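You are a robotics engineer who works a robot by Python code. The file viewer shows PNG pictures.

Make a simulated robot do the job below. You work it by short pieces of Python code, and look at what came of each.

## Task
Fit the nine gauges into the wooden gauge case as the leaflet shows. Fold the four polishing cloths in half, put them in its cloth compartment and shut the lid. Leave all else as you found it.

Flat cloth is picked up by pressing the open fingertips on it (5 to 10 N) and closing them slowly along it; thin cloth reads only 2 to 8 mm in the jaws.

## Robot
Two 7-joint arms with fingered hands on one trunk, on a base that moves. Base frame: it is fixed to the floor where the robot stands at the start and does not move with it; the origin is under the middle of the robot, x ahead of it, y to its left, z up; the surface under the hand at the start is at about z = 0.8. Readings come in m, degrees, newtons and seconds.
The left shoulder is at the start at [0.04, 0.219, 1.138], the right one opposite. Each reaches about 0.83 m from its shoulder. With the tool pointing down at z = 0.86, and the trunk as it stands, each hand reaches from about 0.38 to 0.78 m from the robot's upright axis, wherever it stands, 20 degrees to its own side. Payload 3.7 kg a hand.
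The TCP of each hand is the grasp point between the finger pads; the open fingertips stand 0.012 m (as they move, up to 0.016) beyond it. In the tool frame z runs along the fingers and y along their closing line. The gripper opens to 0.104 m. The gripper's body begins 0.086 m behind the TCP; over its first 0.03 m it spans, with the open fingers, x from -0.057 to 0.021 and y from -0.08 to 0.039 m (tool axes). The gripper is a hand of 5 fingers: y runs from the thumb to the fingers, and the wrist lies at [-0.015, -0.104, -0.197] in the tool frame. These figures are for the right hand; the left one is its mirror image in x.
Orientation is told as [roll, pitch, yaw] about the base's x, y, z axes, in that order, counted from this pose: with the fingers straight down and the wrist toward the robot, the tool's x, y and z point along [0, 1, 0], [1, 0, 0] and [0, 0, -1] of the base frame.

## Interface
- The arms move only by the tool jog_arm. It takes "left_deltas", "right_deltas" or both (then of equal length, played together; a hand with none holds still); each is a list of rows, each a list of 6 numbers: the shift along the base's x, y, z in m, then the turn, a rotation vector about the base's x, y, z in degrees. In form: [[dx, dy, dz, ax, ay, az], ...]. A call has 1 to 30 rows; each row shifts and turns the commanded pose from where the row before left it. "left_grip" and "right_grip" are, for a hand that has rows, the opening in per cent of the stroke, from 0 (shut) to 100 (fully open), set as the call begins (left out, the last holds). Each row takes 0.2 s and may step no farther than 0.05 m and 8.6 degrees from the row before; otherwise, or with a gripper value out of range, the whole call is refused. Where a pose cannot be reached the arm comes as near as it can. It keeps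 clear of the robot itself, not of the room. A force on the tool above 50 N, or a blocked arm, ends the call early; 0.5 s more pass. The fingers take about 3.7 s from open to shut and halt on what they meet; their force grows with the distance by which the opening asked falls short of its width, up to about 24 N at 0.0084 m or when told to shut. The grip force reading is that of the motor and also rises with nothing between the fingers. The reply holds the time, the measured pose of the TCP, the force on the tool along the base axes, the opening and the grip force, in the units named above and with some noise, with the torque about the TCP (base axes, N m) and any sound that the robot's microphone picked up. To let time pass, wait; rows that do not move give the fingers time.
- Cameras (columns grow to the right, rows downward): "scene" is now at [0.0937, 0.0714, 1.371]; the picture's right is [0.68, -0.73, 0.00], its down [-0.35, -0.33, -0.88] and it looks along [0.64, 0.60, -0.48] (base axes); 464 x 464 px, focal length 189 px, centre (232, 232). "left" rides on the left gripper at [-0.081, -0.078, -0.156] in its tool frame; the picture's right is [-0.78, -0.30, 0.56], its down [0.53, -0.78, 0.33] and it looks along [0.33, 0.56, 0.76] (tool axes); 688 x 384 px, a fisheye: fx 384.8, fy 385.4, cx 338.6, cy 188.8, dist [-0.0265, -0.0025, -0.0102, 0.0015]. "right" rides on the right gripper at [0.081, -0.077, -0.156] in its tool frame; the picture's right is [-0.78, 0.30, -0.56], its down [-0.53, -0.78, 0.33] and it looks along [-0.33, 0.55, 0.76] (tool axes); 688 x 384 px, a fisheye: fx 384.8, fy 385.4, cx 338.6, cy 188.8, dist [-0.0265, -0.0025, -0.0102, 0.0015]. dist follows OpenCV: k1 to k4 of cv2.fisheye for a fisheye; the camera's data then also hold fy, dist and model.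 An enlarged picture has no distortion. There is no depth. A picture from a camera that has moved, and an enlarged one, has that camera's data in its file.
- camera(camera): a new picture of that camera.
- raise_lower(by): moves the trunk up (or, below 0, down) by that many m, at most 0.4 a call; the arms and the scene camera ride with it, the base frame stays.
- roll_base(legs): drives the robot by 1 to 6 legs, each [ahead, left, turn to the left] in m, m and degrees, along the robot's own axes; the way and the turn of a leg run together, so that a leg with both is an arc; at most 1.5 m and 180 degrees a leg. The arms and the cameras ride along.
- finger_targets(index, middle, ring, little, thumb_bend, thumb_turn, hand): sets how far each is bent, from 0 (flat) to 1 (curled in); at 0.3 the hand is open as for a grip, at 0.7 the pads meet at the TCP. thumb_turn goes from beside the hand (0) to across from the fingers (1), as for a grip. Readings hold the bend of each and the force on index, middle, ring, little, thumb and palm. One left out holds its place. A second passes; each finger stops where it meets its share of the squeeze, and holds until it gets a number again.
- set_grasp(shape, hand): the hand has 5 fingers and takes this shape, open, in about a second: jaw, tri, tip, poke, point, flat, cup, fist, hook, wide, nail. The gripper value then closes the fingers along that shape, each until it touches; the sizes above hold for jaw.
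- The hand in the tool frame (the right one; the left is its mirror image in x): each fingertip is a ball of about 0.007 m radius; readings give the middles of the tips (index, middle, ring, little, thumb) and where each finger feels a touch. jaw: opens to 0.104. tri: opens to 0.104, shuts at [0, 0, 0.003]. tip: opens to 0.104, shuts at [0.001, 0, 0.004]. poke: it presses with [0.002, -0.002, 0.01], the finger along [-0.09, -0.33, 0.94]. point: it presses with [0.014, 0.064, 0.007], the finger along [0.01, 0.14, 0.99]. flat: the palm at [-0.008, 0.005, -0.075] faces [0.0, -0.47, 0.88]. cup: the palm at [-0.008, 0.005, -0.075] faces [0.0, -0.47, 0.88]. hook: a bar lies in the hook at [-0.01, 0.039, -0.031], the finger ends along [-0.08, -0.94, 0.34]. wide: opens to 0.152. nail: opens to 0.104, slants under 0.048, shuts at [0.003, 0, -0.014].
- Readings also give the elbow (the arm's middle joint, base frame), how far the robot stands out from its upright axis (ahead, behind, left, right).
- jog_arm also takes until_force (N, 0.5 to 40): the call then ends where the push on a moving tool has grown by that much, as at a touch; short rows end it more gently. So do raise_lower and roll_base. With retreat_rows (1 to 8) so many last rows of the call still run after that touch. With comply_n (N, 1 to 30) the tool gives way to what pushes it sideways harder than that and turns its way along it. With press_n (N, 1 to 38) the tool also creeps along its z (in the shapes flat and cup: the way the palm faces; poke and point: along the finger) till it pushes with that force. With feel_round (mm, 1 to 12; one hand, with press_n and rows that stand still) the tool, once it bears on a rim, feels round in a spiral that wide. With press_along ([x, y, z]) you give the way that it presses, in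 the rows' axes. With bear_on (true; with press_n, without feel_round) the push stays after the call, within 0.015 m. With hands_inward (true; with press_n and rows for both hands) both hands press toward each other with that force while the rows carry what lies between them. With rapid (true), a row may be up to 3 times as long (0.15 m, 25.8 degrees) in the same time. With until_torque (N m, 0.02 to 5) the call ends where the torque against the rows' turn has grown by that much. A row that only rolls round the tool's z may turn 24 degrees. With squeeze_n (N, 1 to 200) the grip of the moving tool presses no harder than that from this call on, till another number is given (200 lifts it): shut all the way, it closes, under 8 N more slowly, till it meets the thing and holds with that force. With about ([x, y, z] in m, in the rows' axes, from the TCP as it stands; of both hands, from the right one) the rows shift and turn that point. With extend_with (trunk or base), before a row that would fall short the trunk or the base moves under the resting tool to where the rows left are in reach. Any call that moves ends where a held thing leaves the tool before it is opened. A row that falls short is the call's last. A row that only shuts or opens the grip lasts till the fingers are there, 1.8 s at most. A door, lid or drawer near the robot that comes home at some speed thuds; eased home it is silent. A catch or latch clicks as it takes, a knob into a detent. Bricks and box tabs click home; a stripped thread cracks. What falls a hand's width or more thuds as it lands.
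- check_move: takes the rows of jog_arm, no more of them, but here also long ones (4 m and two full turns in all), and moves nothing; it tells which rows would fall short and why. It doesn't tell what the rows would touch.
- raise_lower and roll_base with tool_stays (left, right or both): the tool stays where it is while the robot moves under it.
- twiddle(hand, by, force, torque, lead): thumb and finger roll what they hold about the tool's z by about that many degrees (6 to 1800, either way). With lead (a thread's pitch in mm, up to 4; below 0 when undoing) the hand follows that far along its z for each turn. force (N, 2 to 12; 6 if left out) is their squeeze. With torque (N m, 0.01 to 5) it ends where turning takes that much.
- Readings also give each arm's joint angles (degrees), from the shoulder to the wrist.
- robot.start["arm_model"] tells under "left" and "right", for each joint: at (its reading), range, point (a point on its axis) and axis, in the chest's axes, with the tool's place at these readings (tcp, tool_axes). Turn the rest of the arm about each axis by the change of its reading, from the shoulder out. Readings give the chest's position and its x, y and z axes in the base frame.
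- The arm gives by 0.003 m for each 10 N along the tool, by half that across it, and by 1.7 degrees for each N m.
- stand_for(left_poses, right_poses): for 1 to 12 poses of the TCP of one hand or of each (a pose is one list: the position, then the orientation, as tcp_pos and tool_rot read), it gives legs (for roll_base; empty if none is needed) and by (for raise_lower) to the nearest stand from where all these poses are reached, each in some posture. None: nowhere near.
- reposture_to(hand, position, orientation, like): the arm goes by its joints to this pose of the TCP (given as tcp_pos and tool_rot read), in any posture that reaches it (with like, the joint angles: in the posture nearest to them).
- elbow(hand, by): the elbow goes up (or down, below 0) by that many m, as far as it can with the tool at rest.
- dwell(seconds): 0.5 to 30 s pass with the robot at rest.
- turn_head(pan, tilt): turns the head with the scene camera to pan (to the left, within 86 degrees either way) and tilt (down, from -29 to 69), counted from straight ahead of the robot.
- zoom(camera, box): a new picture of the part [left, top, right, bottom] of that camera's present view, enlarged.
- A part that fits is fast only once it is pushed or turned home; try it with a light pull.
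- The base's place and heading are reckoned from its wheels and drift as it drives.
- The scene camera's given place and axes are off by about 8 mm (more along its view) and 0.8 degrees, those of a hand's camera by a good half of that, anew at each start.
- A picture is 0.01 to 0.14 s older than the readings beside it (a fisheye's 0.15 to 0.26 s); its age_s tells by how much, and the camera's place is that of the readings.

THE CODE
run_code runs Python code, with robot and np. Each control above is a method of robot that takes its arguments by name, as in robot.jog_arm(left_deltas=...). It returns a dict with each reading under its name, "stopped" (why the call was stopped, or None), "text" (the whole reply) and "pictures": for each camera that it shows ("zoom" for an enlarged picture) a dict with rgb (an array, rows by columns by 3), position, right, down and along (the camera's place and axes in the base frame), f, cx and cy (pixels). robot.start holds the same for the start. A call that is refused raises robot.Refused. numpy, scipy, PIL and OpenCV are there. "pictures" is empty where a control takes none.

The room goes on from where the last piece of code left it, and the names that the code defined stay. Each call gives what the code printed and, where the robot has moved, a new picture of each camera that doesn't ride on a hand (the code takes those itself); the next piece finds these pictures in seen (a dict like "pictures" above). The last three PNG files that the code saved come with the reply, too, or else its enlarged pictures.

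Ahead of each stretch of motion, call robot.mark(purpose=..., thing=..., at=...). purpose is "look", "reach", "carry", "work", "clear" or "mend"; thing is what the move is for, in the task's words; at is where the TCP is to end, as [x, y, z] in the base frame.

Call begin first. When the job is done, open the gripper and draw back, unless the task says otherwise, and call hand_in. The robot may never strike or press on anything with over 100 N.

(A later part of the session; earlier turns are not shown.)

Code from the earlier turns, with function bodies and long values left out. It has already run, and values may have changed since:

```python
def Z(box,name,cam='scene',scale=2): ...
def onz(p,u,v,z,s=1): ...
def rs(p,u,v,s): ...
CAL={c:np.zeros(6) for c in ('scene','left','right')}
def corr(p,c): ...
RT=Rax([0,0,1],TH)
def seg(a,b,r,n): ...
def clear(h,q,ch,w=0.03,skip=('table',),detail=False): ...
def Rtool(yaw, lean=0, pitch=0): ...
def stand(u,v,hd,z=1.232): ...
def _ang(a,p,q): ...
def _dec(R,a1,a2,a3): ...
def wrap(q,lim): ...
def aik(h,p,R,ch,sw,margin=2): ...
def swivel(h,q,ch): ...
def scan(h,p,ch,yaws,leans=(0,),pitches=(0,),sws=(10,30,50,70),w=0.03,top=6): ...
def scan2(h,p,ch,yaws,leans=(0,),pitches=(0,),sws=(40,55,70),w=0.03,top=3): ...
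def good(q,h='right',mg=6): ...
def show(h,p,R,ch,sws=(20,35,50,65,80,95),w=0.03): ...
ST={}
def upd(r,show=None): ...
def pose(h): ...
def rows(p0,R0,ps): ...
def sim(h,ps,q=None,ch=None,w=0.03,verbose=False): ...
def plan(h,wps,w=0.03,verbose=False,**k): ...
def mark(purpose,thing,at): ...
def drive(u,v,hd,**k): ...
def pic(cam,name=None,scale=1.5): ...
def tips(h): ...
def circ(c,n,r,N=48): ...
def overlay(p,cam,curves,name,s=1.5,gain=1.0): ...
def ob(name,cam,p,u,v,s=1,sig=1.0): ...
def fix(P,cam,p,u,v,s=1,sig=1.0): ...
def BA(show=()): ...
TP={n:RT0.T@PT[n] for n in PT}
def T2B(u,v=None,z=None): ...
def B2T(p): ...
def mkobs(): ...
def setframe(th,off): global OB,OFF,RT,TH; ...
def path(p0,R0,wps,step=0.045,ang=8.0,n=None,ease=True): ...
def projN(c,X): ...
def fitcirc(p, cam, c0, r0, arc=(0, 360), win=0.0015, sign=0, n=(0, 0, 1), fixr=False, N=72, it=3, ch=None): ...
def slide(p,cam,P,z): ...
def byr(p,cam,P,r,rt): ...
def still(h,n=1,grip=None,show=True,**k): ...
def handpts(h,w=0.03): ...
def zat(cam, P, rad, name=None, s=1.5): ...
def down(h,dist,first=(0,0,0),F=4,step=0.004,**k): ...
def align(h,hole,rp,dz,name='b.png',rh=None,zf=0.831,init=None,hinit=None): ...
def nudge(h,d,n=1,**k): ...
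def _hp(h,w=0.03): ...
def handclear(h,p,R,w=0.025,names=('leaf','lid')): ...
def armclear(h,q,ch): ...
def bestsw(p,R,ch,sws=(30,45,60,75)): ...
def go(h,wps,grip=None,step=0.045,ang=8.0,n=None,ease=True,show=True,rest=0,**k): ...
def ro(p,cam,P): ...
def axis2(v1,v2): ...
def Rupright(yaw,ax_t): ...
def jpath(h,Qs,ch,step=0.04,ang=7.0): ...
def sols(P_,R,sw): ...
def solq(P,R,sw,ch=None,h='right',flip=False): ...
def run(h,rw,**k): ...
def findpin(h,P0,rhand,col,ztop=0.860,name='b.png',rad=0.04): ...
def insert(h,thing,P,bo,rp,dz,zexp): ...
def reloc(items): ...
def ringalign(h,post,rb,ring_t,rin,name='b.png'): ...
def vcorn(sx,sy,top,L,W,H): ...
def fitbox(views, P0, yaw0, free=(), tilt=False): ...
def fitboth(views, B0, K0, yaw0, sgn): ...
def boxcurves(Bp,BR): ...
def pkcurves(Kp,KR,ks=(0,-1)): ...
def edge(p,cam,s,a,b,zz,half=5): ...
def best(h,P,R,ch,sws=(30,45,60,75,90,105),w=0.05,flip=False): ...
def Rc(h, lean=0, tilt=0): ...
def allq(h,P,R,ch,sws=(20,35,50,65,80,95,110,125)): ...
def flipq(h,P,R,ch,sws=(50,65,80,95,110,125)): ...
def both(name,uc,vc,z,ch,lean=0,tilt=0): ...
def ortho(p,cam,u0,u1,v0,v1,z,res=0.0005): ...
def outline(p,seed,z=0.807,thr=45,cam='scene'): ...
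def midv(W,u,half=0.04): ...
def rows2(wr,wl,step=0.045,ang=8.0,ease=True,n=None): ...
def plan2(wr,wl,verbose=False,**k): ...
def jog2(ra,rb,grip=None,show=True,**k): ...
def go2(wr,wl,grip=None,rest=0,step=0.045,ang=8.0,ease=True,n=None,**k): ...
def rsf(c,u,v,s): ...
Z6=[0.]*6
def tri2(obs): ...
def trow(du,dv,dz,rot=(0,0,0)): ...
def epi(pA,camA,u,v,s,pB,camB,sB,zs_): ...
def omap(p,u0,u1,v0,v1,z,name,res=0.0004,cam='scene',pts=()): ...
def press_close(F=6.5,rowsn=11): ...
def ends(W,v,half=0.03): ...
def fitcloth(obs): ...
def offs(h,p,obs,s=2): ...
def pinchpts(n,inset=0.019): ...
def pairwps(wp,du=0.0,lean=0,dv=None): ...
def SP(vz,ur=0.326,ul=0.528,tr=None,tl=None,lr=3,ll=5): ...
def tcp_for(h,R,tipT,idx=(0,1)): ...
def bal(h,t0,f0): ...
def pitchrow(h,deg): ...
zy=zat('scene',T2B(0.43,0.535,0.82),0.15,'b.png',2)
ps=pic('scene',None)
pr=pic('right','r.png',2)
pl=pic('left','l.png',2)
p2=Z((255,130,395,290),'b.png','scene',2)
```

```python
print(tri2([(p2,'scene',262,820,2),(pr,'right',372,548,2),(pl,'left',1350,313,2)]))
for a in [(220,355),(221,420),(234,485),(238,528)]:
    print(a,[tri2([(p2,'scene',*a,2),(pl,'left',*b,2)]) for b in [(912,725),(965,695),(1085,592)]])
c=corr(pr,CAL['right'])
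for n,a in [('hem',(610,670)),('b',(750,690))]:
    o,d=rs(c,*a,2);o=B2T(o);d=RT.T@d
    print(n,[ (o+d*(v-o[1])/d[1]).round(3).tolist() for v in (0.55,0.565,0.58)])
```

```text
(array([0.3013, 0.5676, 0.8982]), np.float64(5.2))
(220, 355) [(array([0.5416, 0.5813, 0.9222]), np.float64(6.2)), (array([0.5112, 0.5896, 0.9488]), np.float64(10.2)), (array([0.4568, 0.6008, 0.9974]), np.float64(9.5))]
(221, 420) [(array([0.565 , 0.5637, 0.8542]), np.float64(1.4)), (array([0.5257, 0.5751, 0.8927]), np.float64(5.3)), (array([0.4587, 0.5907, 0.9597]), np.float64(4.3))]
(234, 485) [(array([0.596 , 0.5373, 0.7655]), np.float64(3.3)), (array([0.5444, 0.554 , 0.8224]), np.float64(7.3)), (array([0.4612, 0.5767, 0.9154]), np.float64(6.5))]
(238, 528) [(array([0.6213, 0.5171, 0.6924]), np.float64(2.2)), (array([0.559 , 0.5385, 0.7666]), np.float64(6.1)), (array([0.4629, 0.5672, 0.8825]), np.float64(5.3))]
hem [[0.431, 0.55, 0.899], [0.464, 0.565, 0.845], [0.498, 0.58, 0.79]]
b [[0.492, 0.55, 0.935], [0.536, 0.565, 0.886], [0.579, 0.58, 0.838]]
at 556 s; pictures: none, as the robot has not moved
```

```python
wp=[(0.50,1.05,1.055,3,-10),(0.472,1.005,1.02,0,-10),(0.485,0.985,1.003,-2,-11),(0.54,0.955,0.975,-4,-13),(0.595,0.912,0.933,-6,-14),(0.628,0.87,0.888,-6,-14)]
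wr=[(T2B(0.338,v,zr),Rc('right',3,a)) for v,zr,zl,a,b in wp]; wl=[(T2B(0.532,v,zl),Rc('left',6,b)) for v,zr,zl,a,b in wp]
plan2(wr,wl,step=0.02)
mark('work','white polishing cloth',T2B(0.338,0.628,0.87))
go2(wr,wl,step=0.02,rest=1)
pr=pic('right','r.png',2)
pl=pic('left','l.png',2)
p2=zat('scene',T2B(0.43,0.54,0.85),0.18,'b.png',2)
```

```text
sim worst (np.float64(0.176), 'table/arm', 17) err 0.0001 end q [ 74.  19. -81. 110.  85. -69. -21.] sw 104 rows 18
sim worst (np.float64(0.03), 'lid/hand', 17) err 0.0001 end q [ 48.  41. -40.  98.  85. -65. -37.] sw 125 rows 18
every row is in reach
left fingertips at the last pose, as now bent (base frame): [[0.437, 0.717, 0.885], [0.454, 0.723, 0.885], [0.46, 0.746, 0.953], [0.47, 0.751, 0.959], [0.445, 0.727, 0.885]]
right fingertips at the last pose, as now bent (base frame): [[0.248, 0.695, 0.865], [0.263, 0.698, 0.865], [0.275, 0.7, 0.937], [0.286, 0.702, 0.943], [0.255, 0.687, 0.868]]
right T [0.3377 0.6283 0.8697] rot [-3.1, 5.9, 98.5] F [0.1, -0.1, 0.1] w 0.0 gf 19.8 ff [0.0, 0.1, 0.0, 0.0, 0.0, 0.0] q [73.6, 20.0, -79.9, 111.0, 84.9, -69.1, -21.1] sw 105
left T [0.5316 0.6283 0.8884] rot [6.2, -14.0, -81.3] F [0.3, 0.6, 2.0] w 0.0 gf 24.0 ff [0.2, 0.1, 0.0, 0.0, 0.0, 0.0] q [47.4, 40.0, -39.2, 98.3, 83.2, -65.6, -36.4] sw 126
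>> None ["left joints allow a turn about the tool's z of: [150.0, -110.0]", "right joints allow a turn about the tool's z of: [160.0, -170.0]"]
at 565 s; pictures: scene, r.png, l.png, b.png
```

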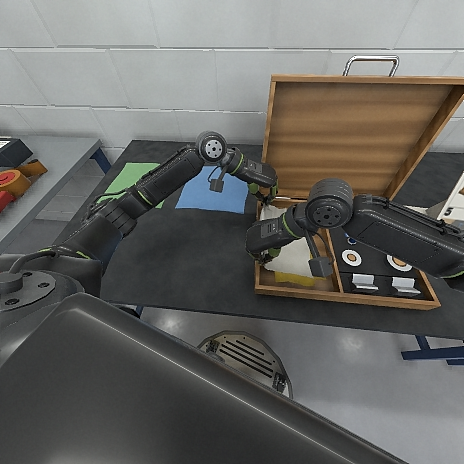

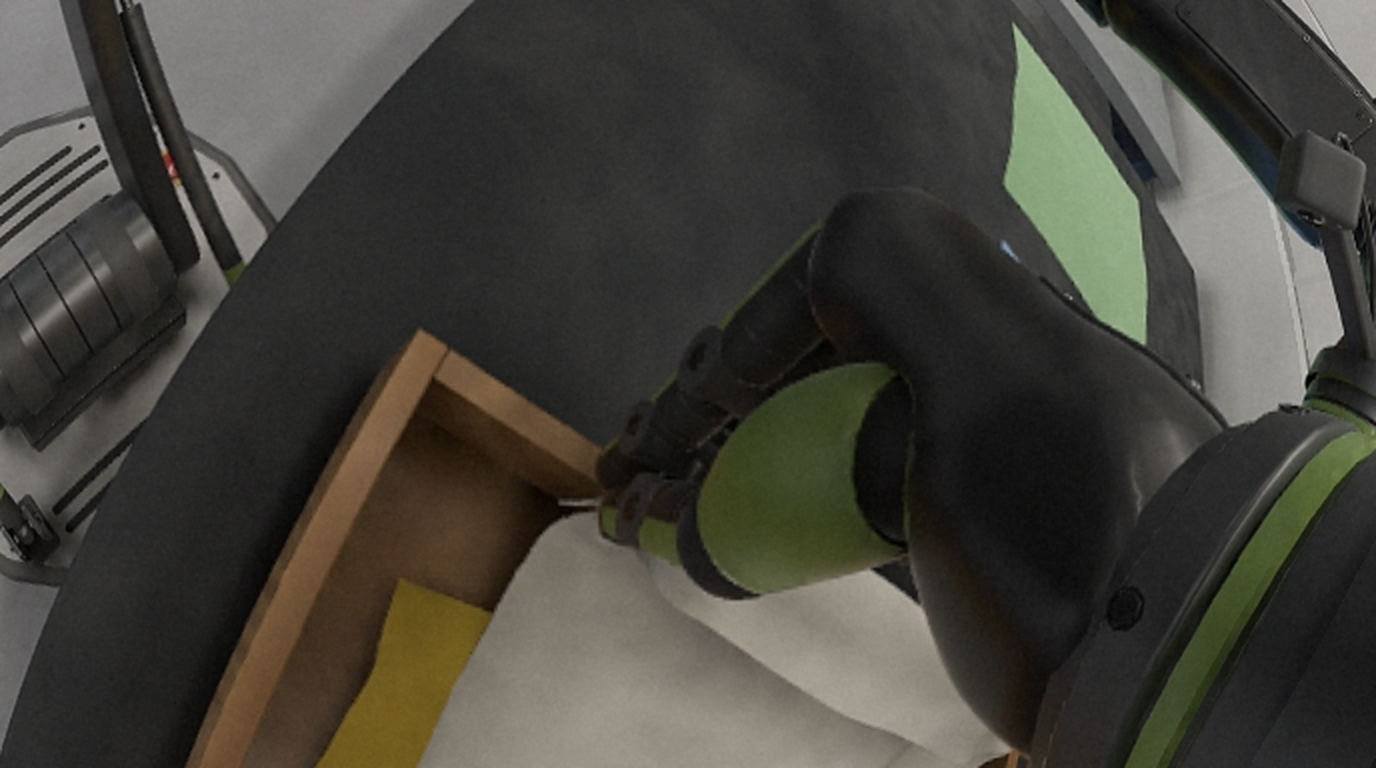

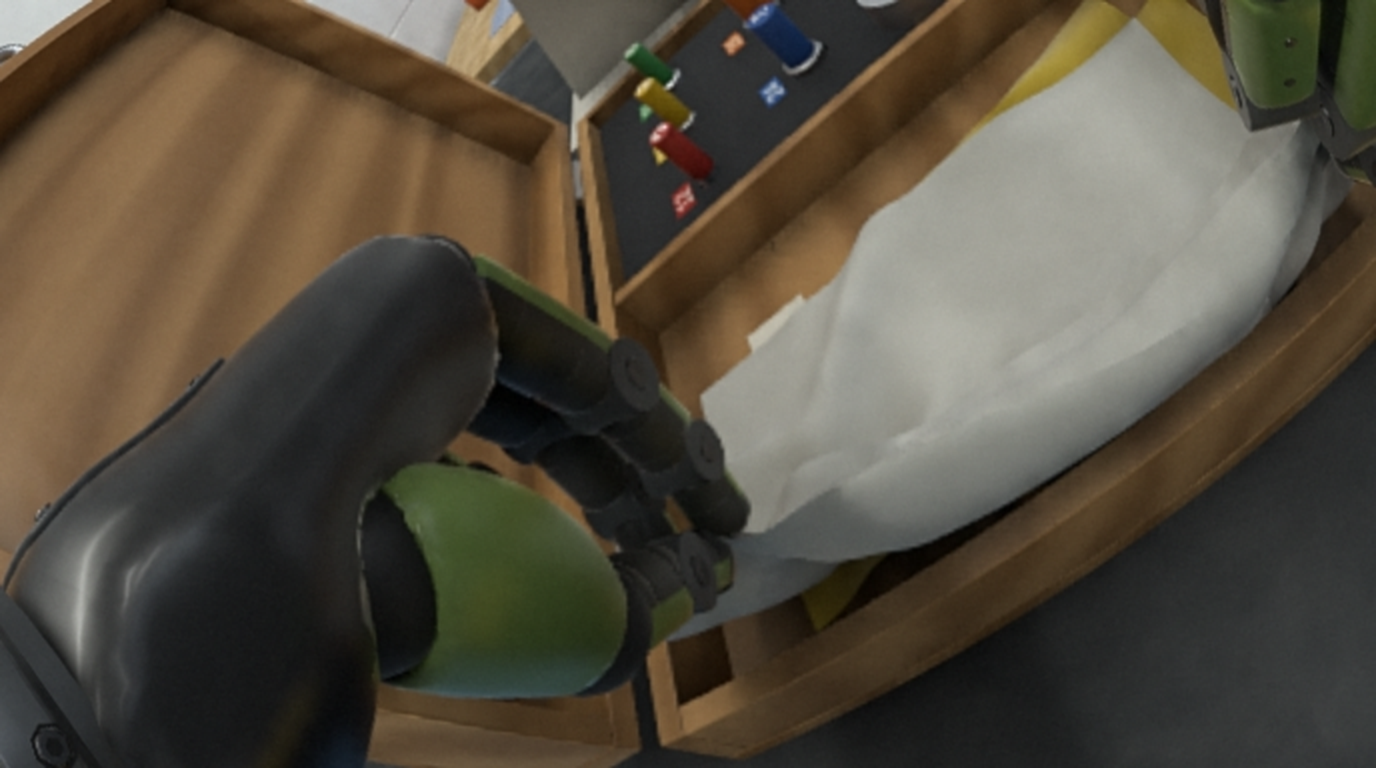

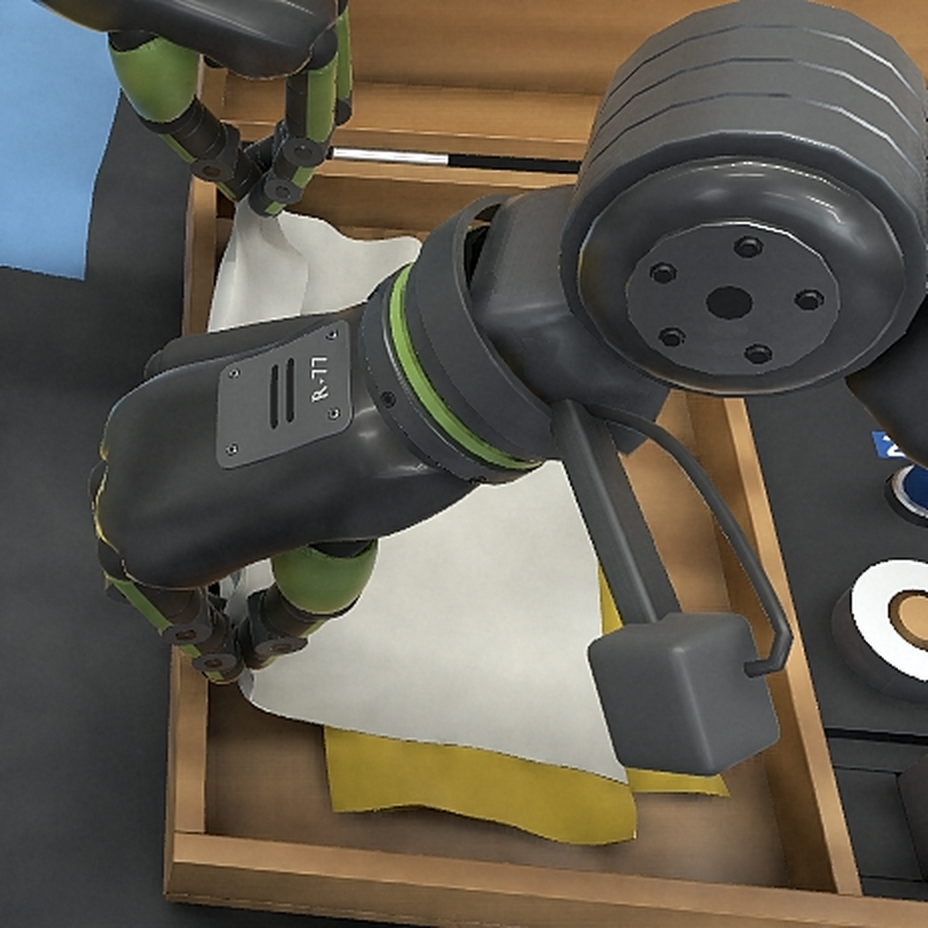

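```python
c=corr(pl,CAL['left'])
for n,a,z in [('far',(700,397),0.82),('mid',(870,218),0.825),('near',(1135,18),0.82),('label',(748,338),0.813)]:
    print('L',n,B2T(onz(c,*a,z,2)).round(4))
c=corr(p2,CAL['scene'])
for n,a,z in [('near',(627,783),0.82),('edge',(325,725),0.82),('edge2',(245,700),0.83),('ytop',(636,836),0.817),('ylow',(730,797),0.816)]:
    print('S',n,B2T(onz(c,*a,z,2)).round(4))
p3=Z((340,40,680,380),'c.png','left',2)
p1=Z((250,200,530,384),'a.png','right',2)
```

```text
L far [0.5634 0.5174 0.82  ]
L mid [0.4678 0.5016 0.825 ]
L near [0.3331 0.4998 0.82  ]
L label [0.5386 0.4983 0.813 ]
S near [0.3251 0.4867 0.82  ]
S edge [0.3354 0.589  0.82  ]
S edge2 [0.3372 0.6183 0.83  ]
S ytop [0.3077 0.485  0.817 ]
S ylow [0.3255 0.4508 0.816 ]
at 567 s; pictures: c.png, a.png
```

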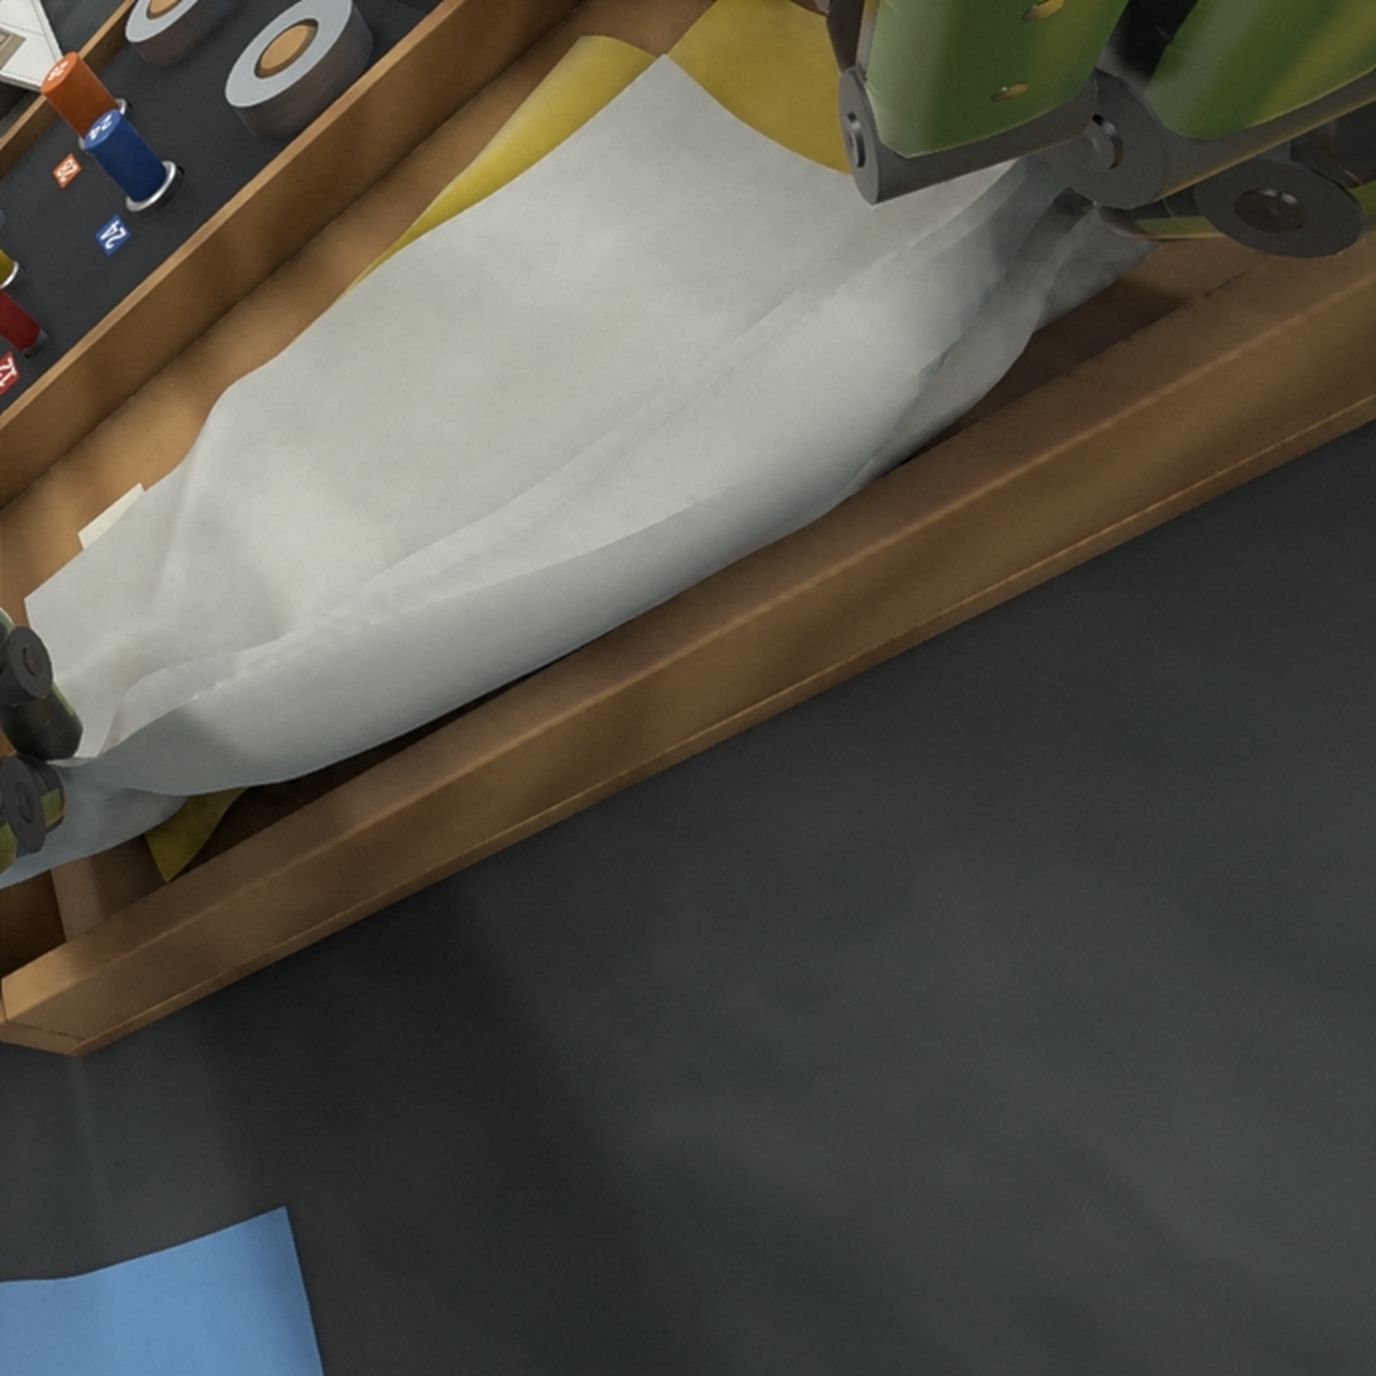

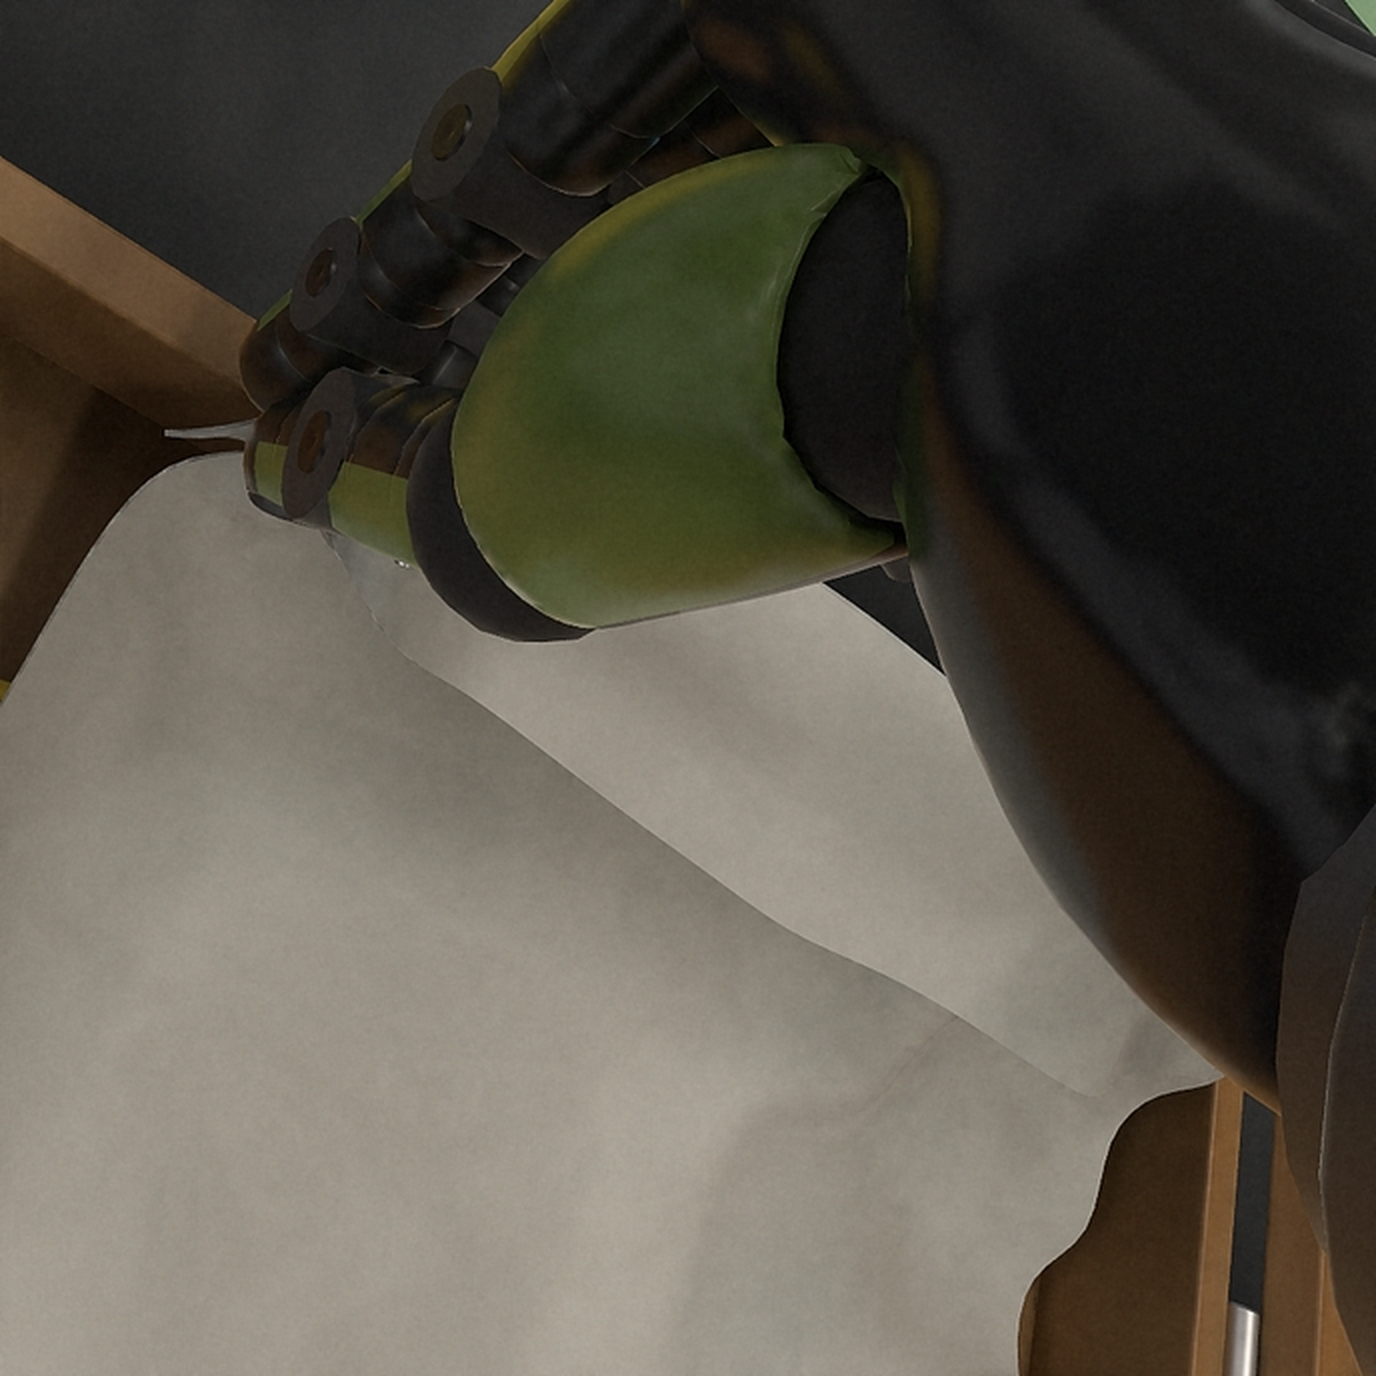

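```python
wr=[(T2B(0.338,0.60,0.871),Rc('right',3,-15)),(T2B(0.338,0.573,0.864),Rc('right',3,-22)),(T2B(0.338,0.558,0.852),Rc('right',3,-24))]
wl=[(T2B(0.532,0.60,0.888),Rc('left',6,-20)),(T2B(0.532,0.573,0.878),Rc('left',6,-25)),(T2B(0.532,0.558,0.862),Rc('left',6,-27))]
plan2(wr,wl,step=0.014,ang=5)
mark('work','white polishing cloth',T2B(0.338,0.558,0.852))
go2(wr,wl,step=0.014,ang=5,rest=1)
pr=pic('right','r.png',2)
pl=pic('left','l.png',2)
p2=zat('scene',T2B(0.43,0.54,0.85),0.18,'b.png',2)
```

```text
sim worst (np.float64(0.179), 'table/arm', 0) err 0.0002 end q [ 79.  20. -86. 111.  82. -80. -20.] sw 98 rows 7
sim worst (np.float64(0.026), 'lid/hand', 6) err 0.0002 end q [ 41.  31. -38.  91.  85. -53. -46.] sw 132 rows 7
every row is in reach
left fingertips at the last pose, as now bent (base frame): [[0.448, 0.646, 0.86], [0.466, 0.653, 0.859], [0.469, 0.691, 0.921], [0.479, 0.697, 0.925], [0.456, 0.656, 0.858]]
right fingertips at the last pose, as now bent (base frame): [[0.259, 0.624, 0.848], [0.273, 0.627, 0.847], [0.282, 0.651, 0.915], [0.293, 0.655, 0.921], [0.266, 0.617, 0.853]]
right T [0.338  0.5574 0.8525] rot [-3.0, 24.3, 98.4] F [0.0, 0.2, 0.4] w 0.0 gf 19.9 ff [0.0, 0.0, 0.1, 0.1, 0.0, 0.0] q [79.2, 20.7, -86.1, 110.9, 82.0, -80.7, -19.6] sw 98
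left T [0.5318 0.5569 0.8618] rot [6.0, -27.2, -81.7] F [-0.2, 0.9, 2.6] w 0.0 gf 24.0 ff [0.1, 0.0, 0.1, 0.0, 0.1, 0.0] q [40.9, 30.7, -37.8, 91.5, 85.2, -53.5, -46.1] sw 133
>> None ["left joints allow a turn about the tool's z of: [140.0, -140.0]", "right joints allow a turn about the tool's z of: [170.0, -160.0]"]
at 572 s; pictures: scene, r.png, l.png, b.png
```

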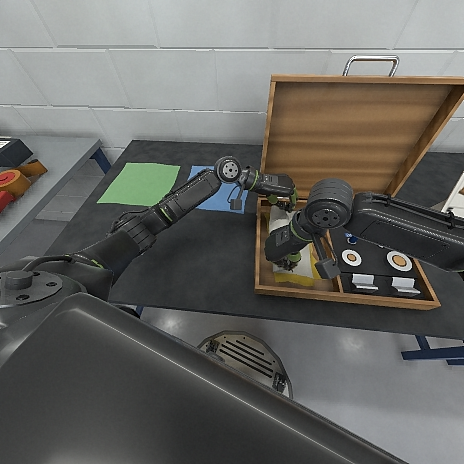

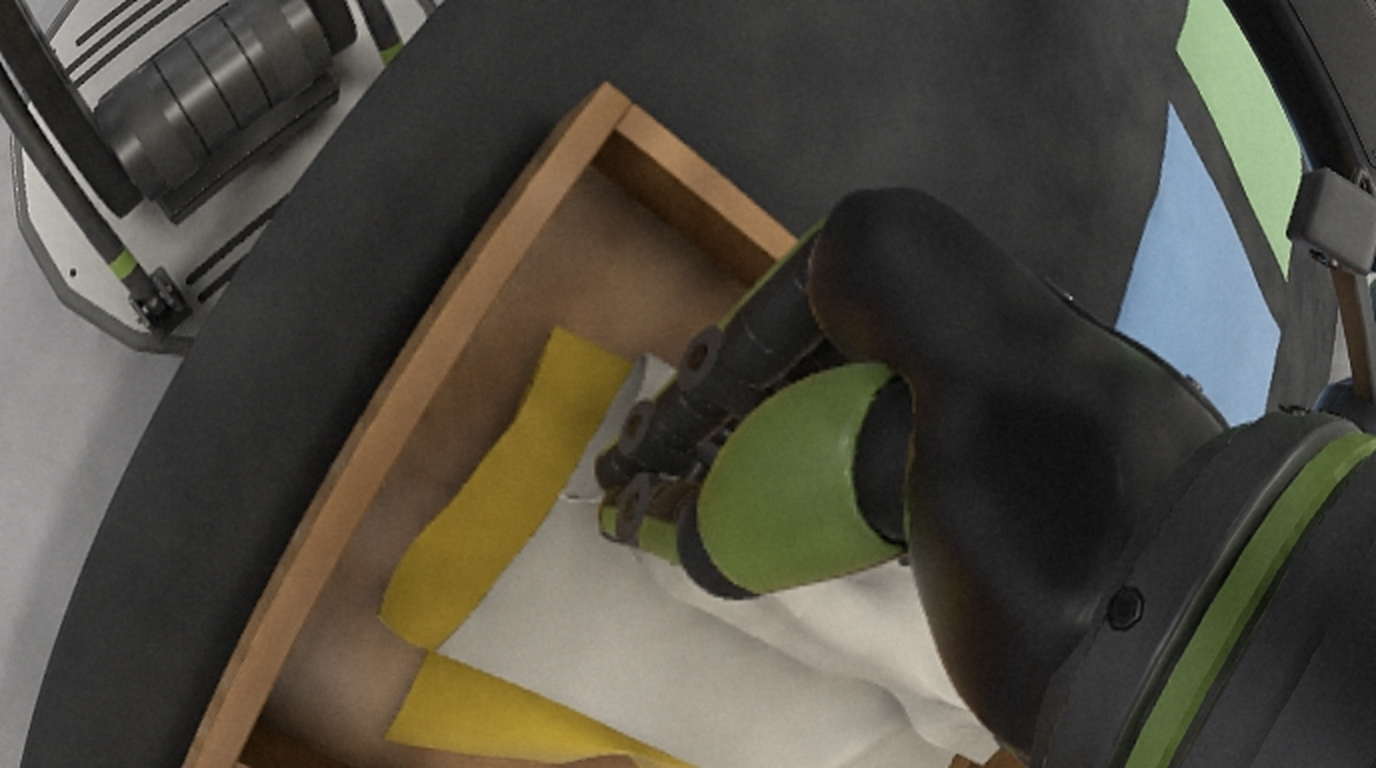

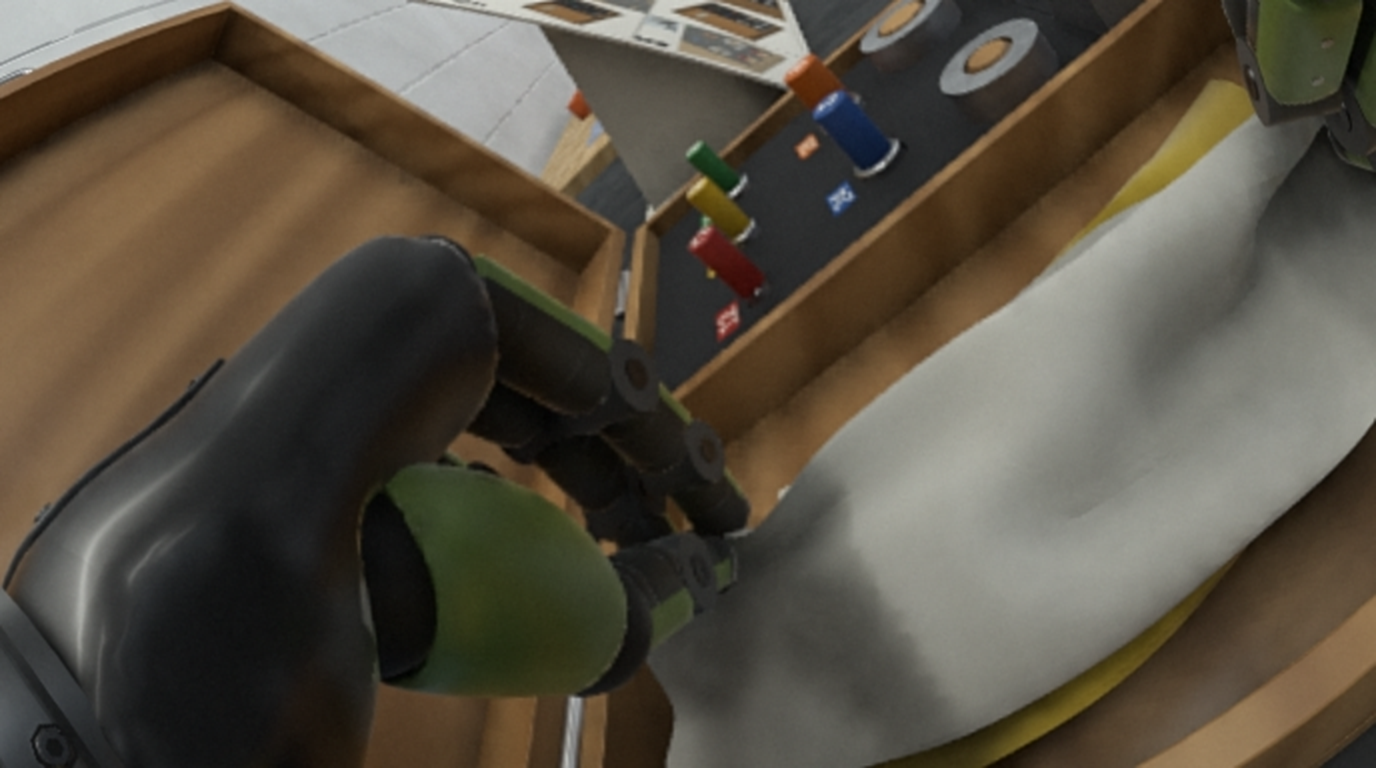

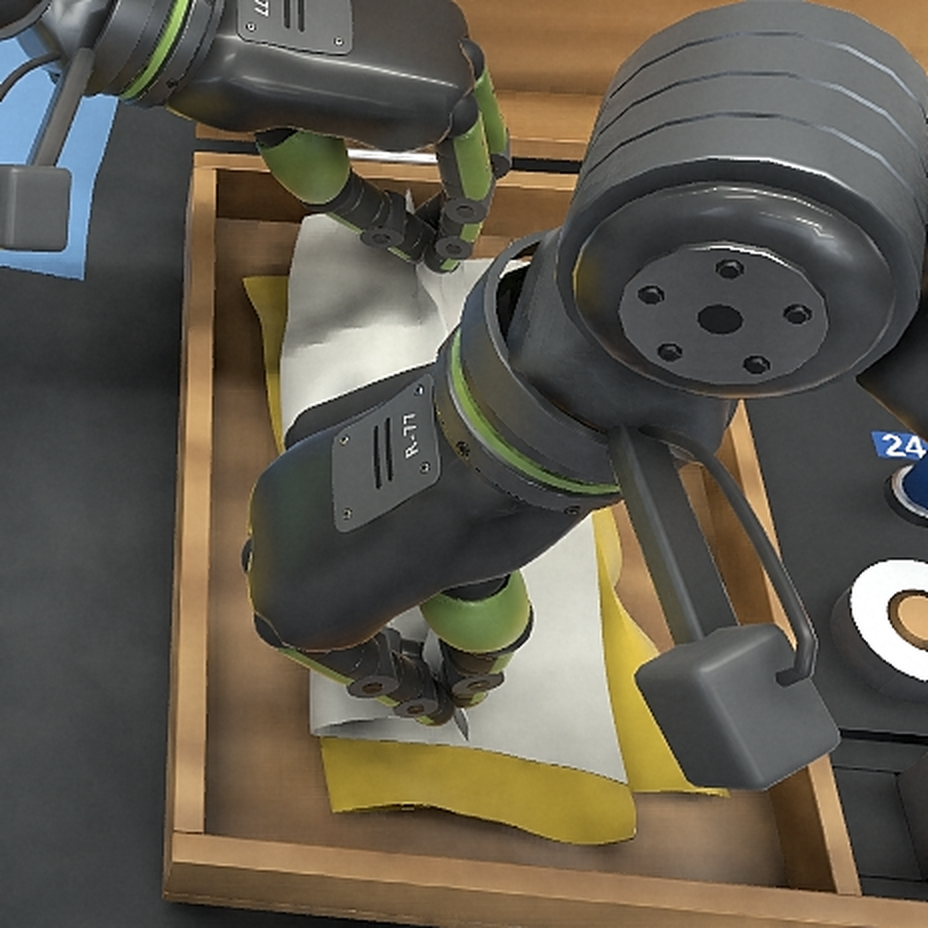

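```python
mark('clear','white polishing cloth',T2B(0.335,0.54,0.90))
jog2([Z6]*2+[trow(0,0,0.002)]*5,[Z6]*7,grip=22)
wr=[(T2B(0.338,0.556,0.882),Rc('right',3,-16)),(T2B(0.335,0.535,0.895),Rc('right',3,0))]
wl=[(T2B(0.53,0.56,0.886),Rc('left',6,-18)),(T2B(0.528,0.55,0.895),Rc('left',6,0))]
go2(wr,wl,step=0.02,ang=6,rest=1)
pr=pic('right','r.png',2)
pl=pic('left','l.png',2)
p2=zat('scene',T2B(0.43,0.54,0.85),0.18,'b.png',2)
```

```text
right T [0.3385 0.558  0.8629] rot [-3.0, 24.3, 98.4] F [-0.5, -0.1, 0.4] w 0.0231 gf 0.0 ff [0.0, 0.0, 0.0, 0.1, 0.0, 0.0] q [80.1, 20.5, -85.1, 111.0, 83.3, -81.6, -19.4] sw 98
left T [0.5318 0.5572 0.8618] rot [6.0, -27.2, -81.7] F [-0.1, 0.6, 2.4] w 0.0224 gf 0.0 ff [0.1, 0.1, 0.1, 0.0, 0.1, 0.0] q [40.9, 30.8, -37.7, 91.6, 85.2, -53.5, -46.0] sw 133
>> None ["left joints allow a turn about the tool's z of: [140.0, -140.0]", "right joints allow a turn about the tool's z of: [170.0, -160.0]"]
right T [0.3351 0.5349 0.8936] rot [-2.9, -0.1, 98.6] F [-0.5, 0.3, 0.3] w 0.0231 gf 0.1 ff [0.0, 0.1, 0.0, 0.0, 0.0, 0.0] q [71.8, 37.9, -72.9, 114.4, 98.3, -68.9, -37.1] sw 105
left T [0.5281 0.5501 0.8942] rot [6.0, 0.0, -81.6] F [0.3, 0.3, 1.7] w 0.0224 gf 0.0 ff [0.1, 0.0, 0.1, 0.1, 0.1, 0.1] q [62.5, 24.8, -52.2, 88.3, 71.6, -75.9, -24.4] sw 125
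>> None ["left joints allow a turn about the tool's z of: [90.0, -100.0]", "right joints allow a turn about the tool's z of: [170.0, -160.0]"]
at 577 s; pictures: scene, r.png, l.png, b.png
```

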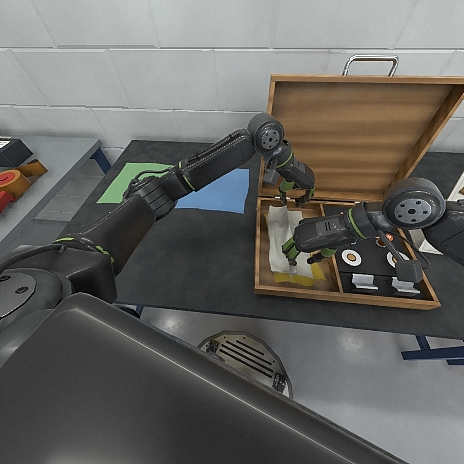

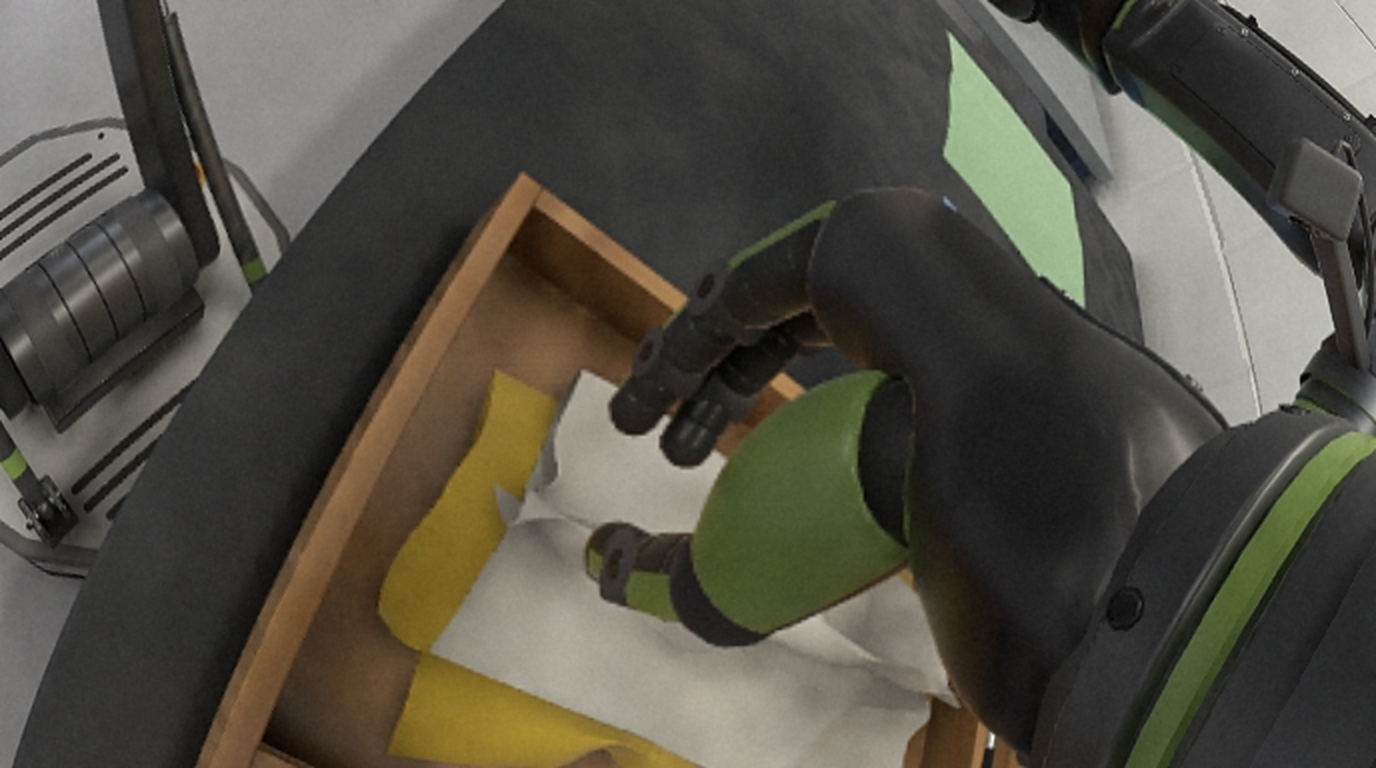

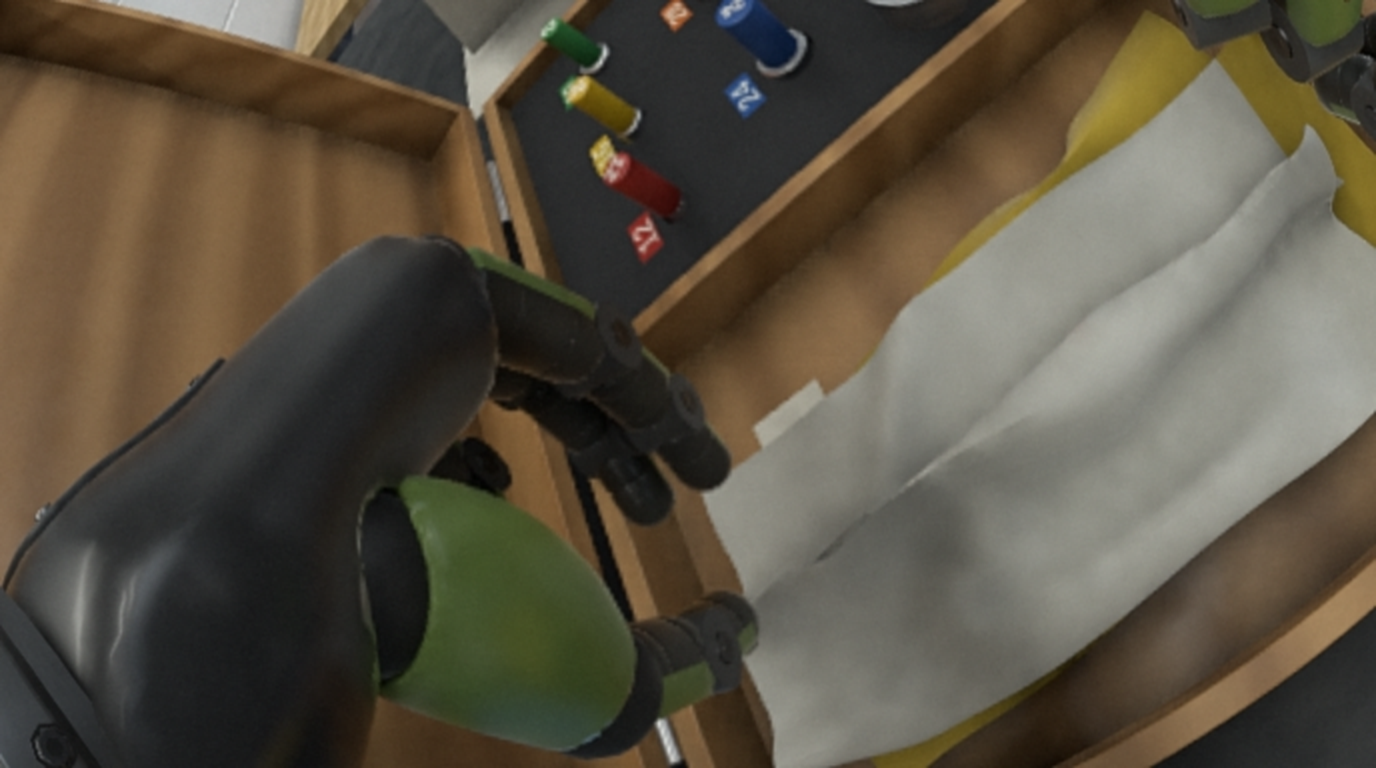

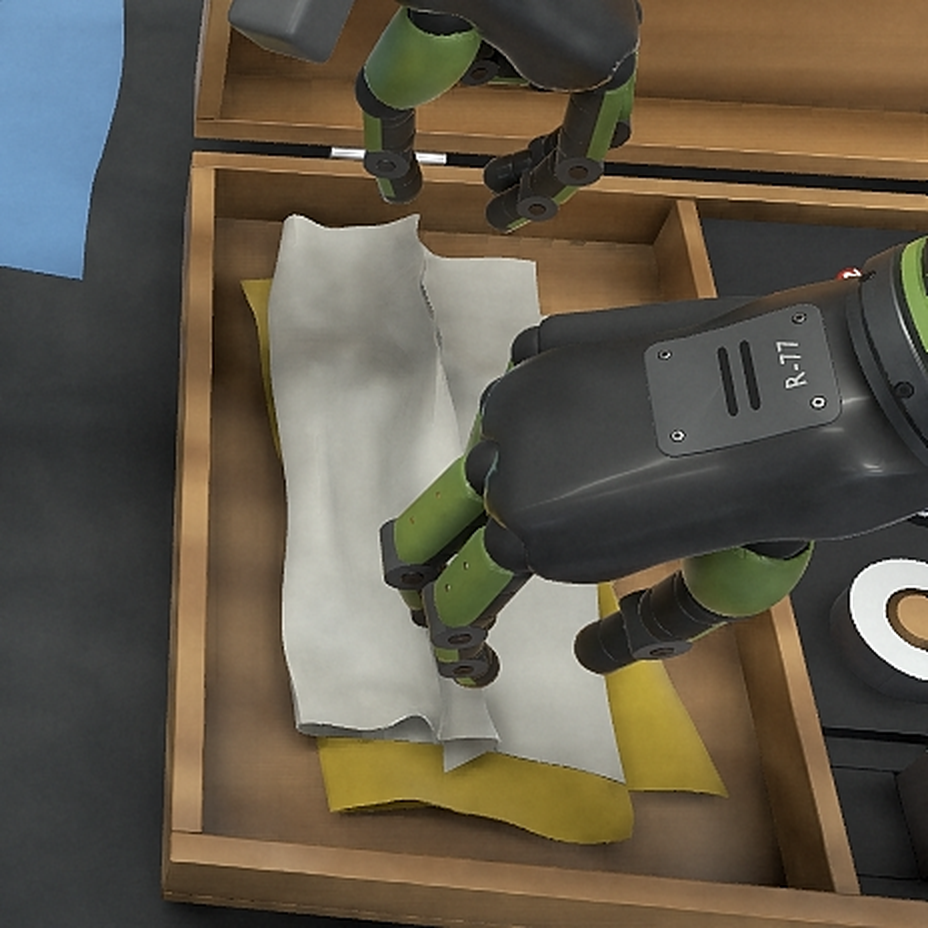

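```python
p1=Z((225,170,365,310),'a.png','right',2)
p4=zat('scene',T2B(0.53,0.555,0.83),0.055,'b.png',2)
p5=Z((400,280,520,384),'c.png','right',2)
```

```text
at 577 s; pictures: a.png, b.png, c.png
```

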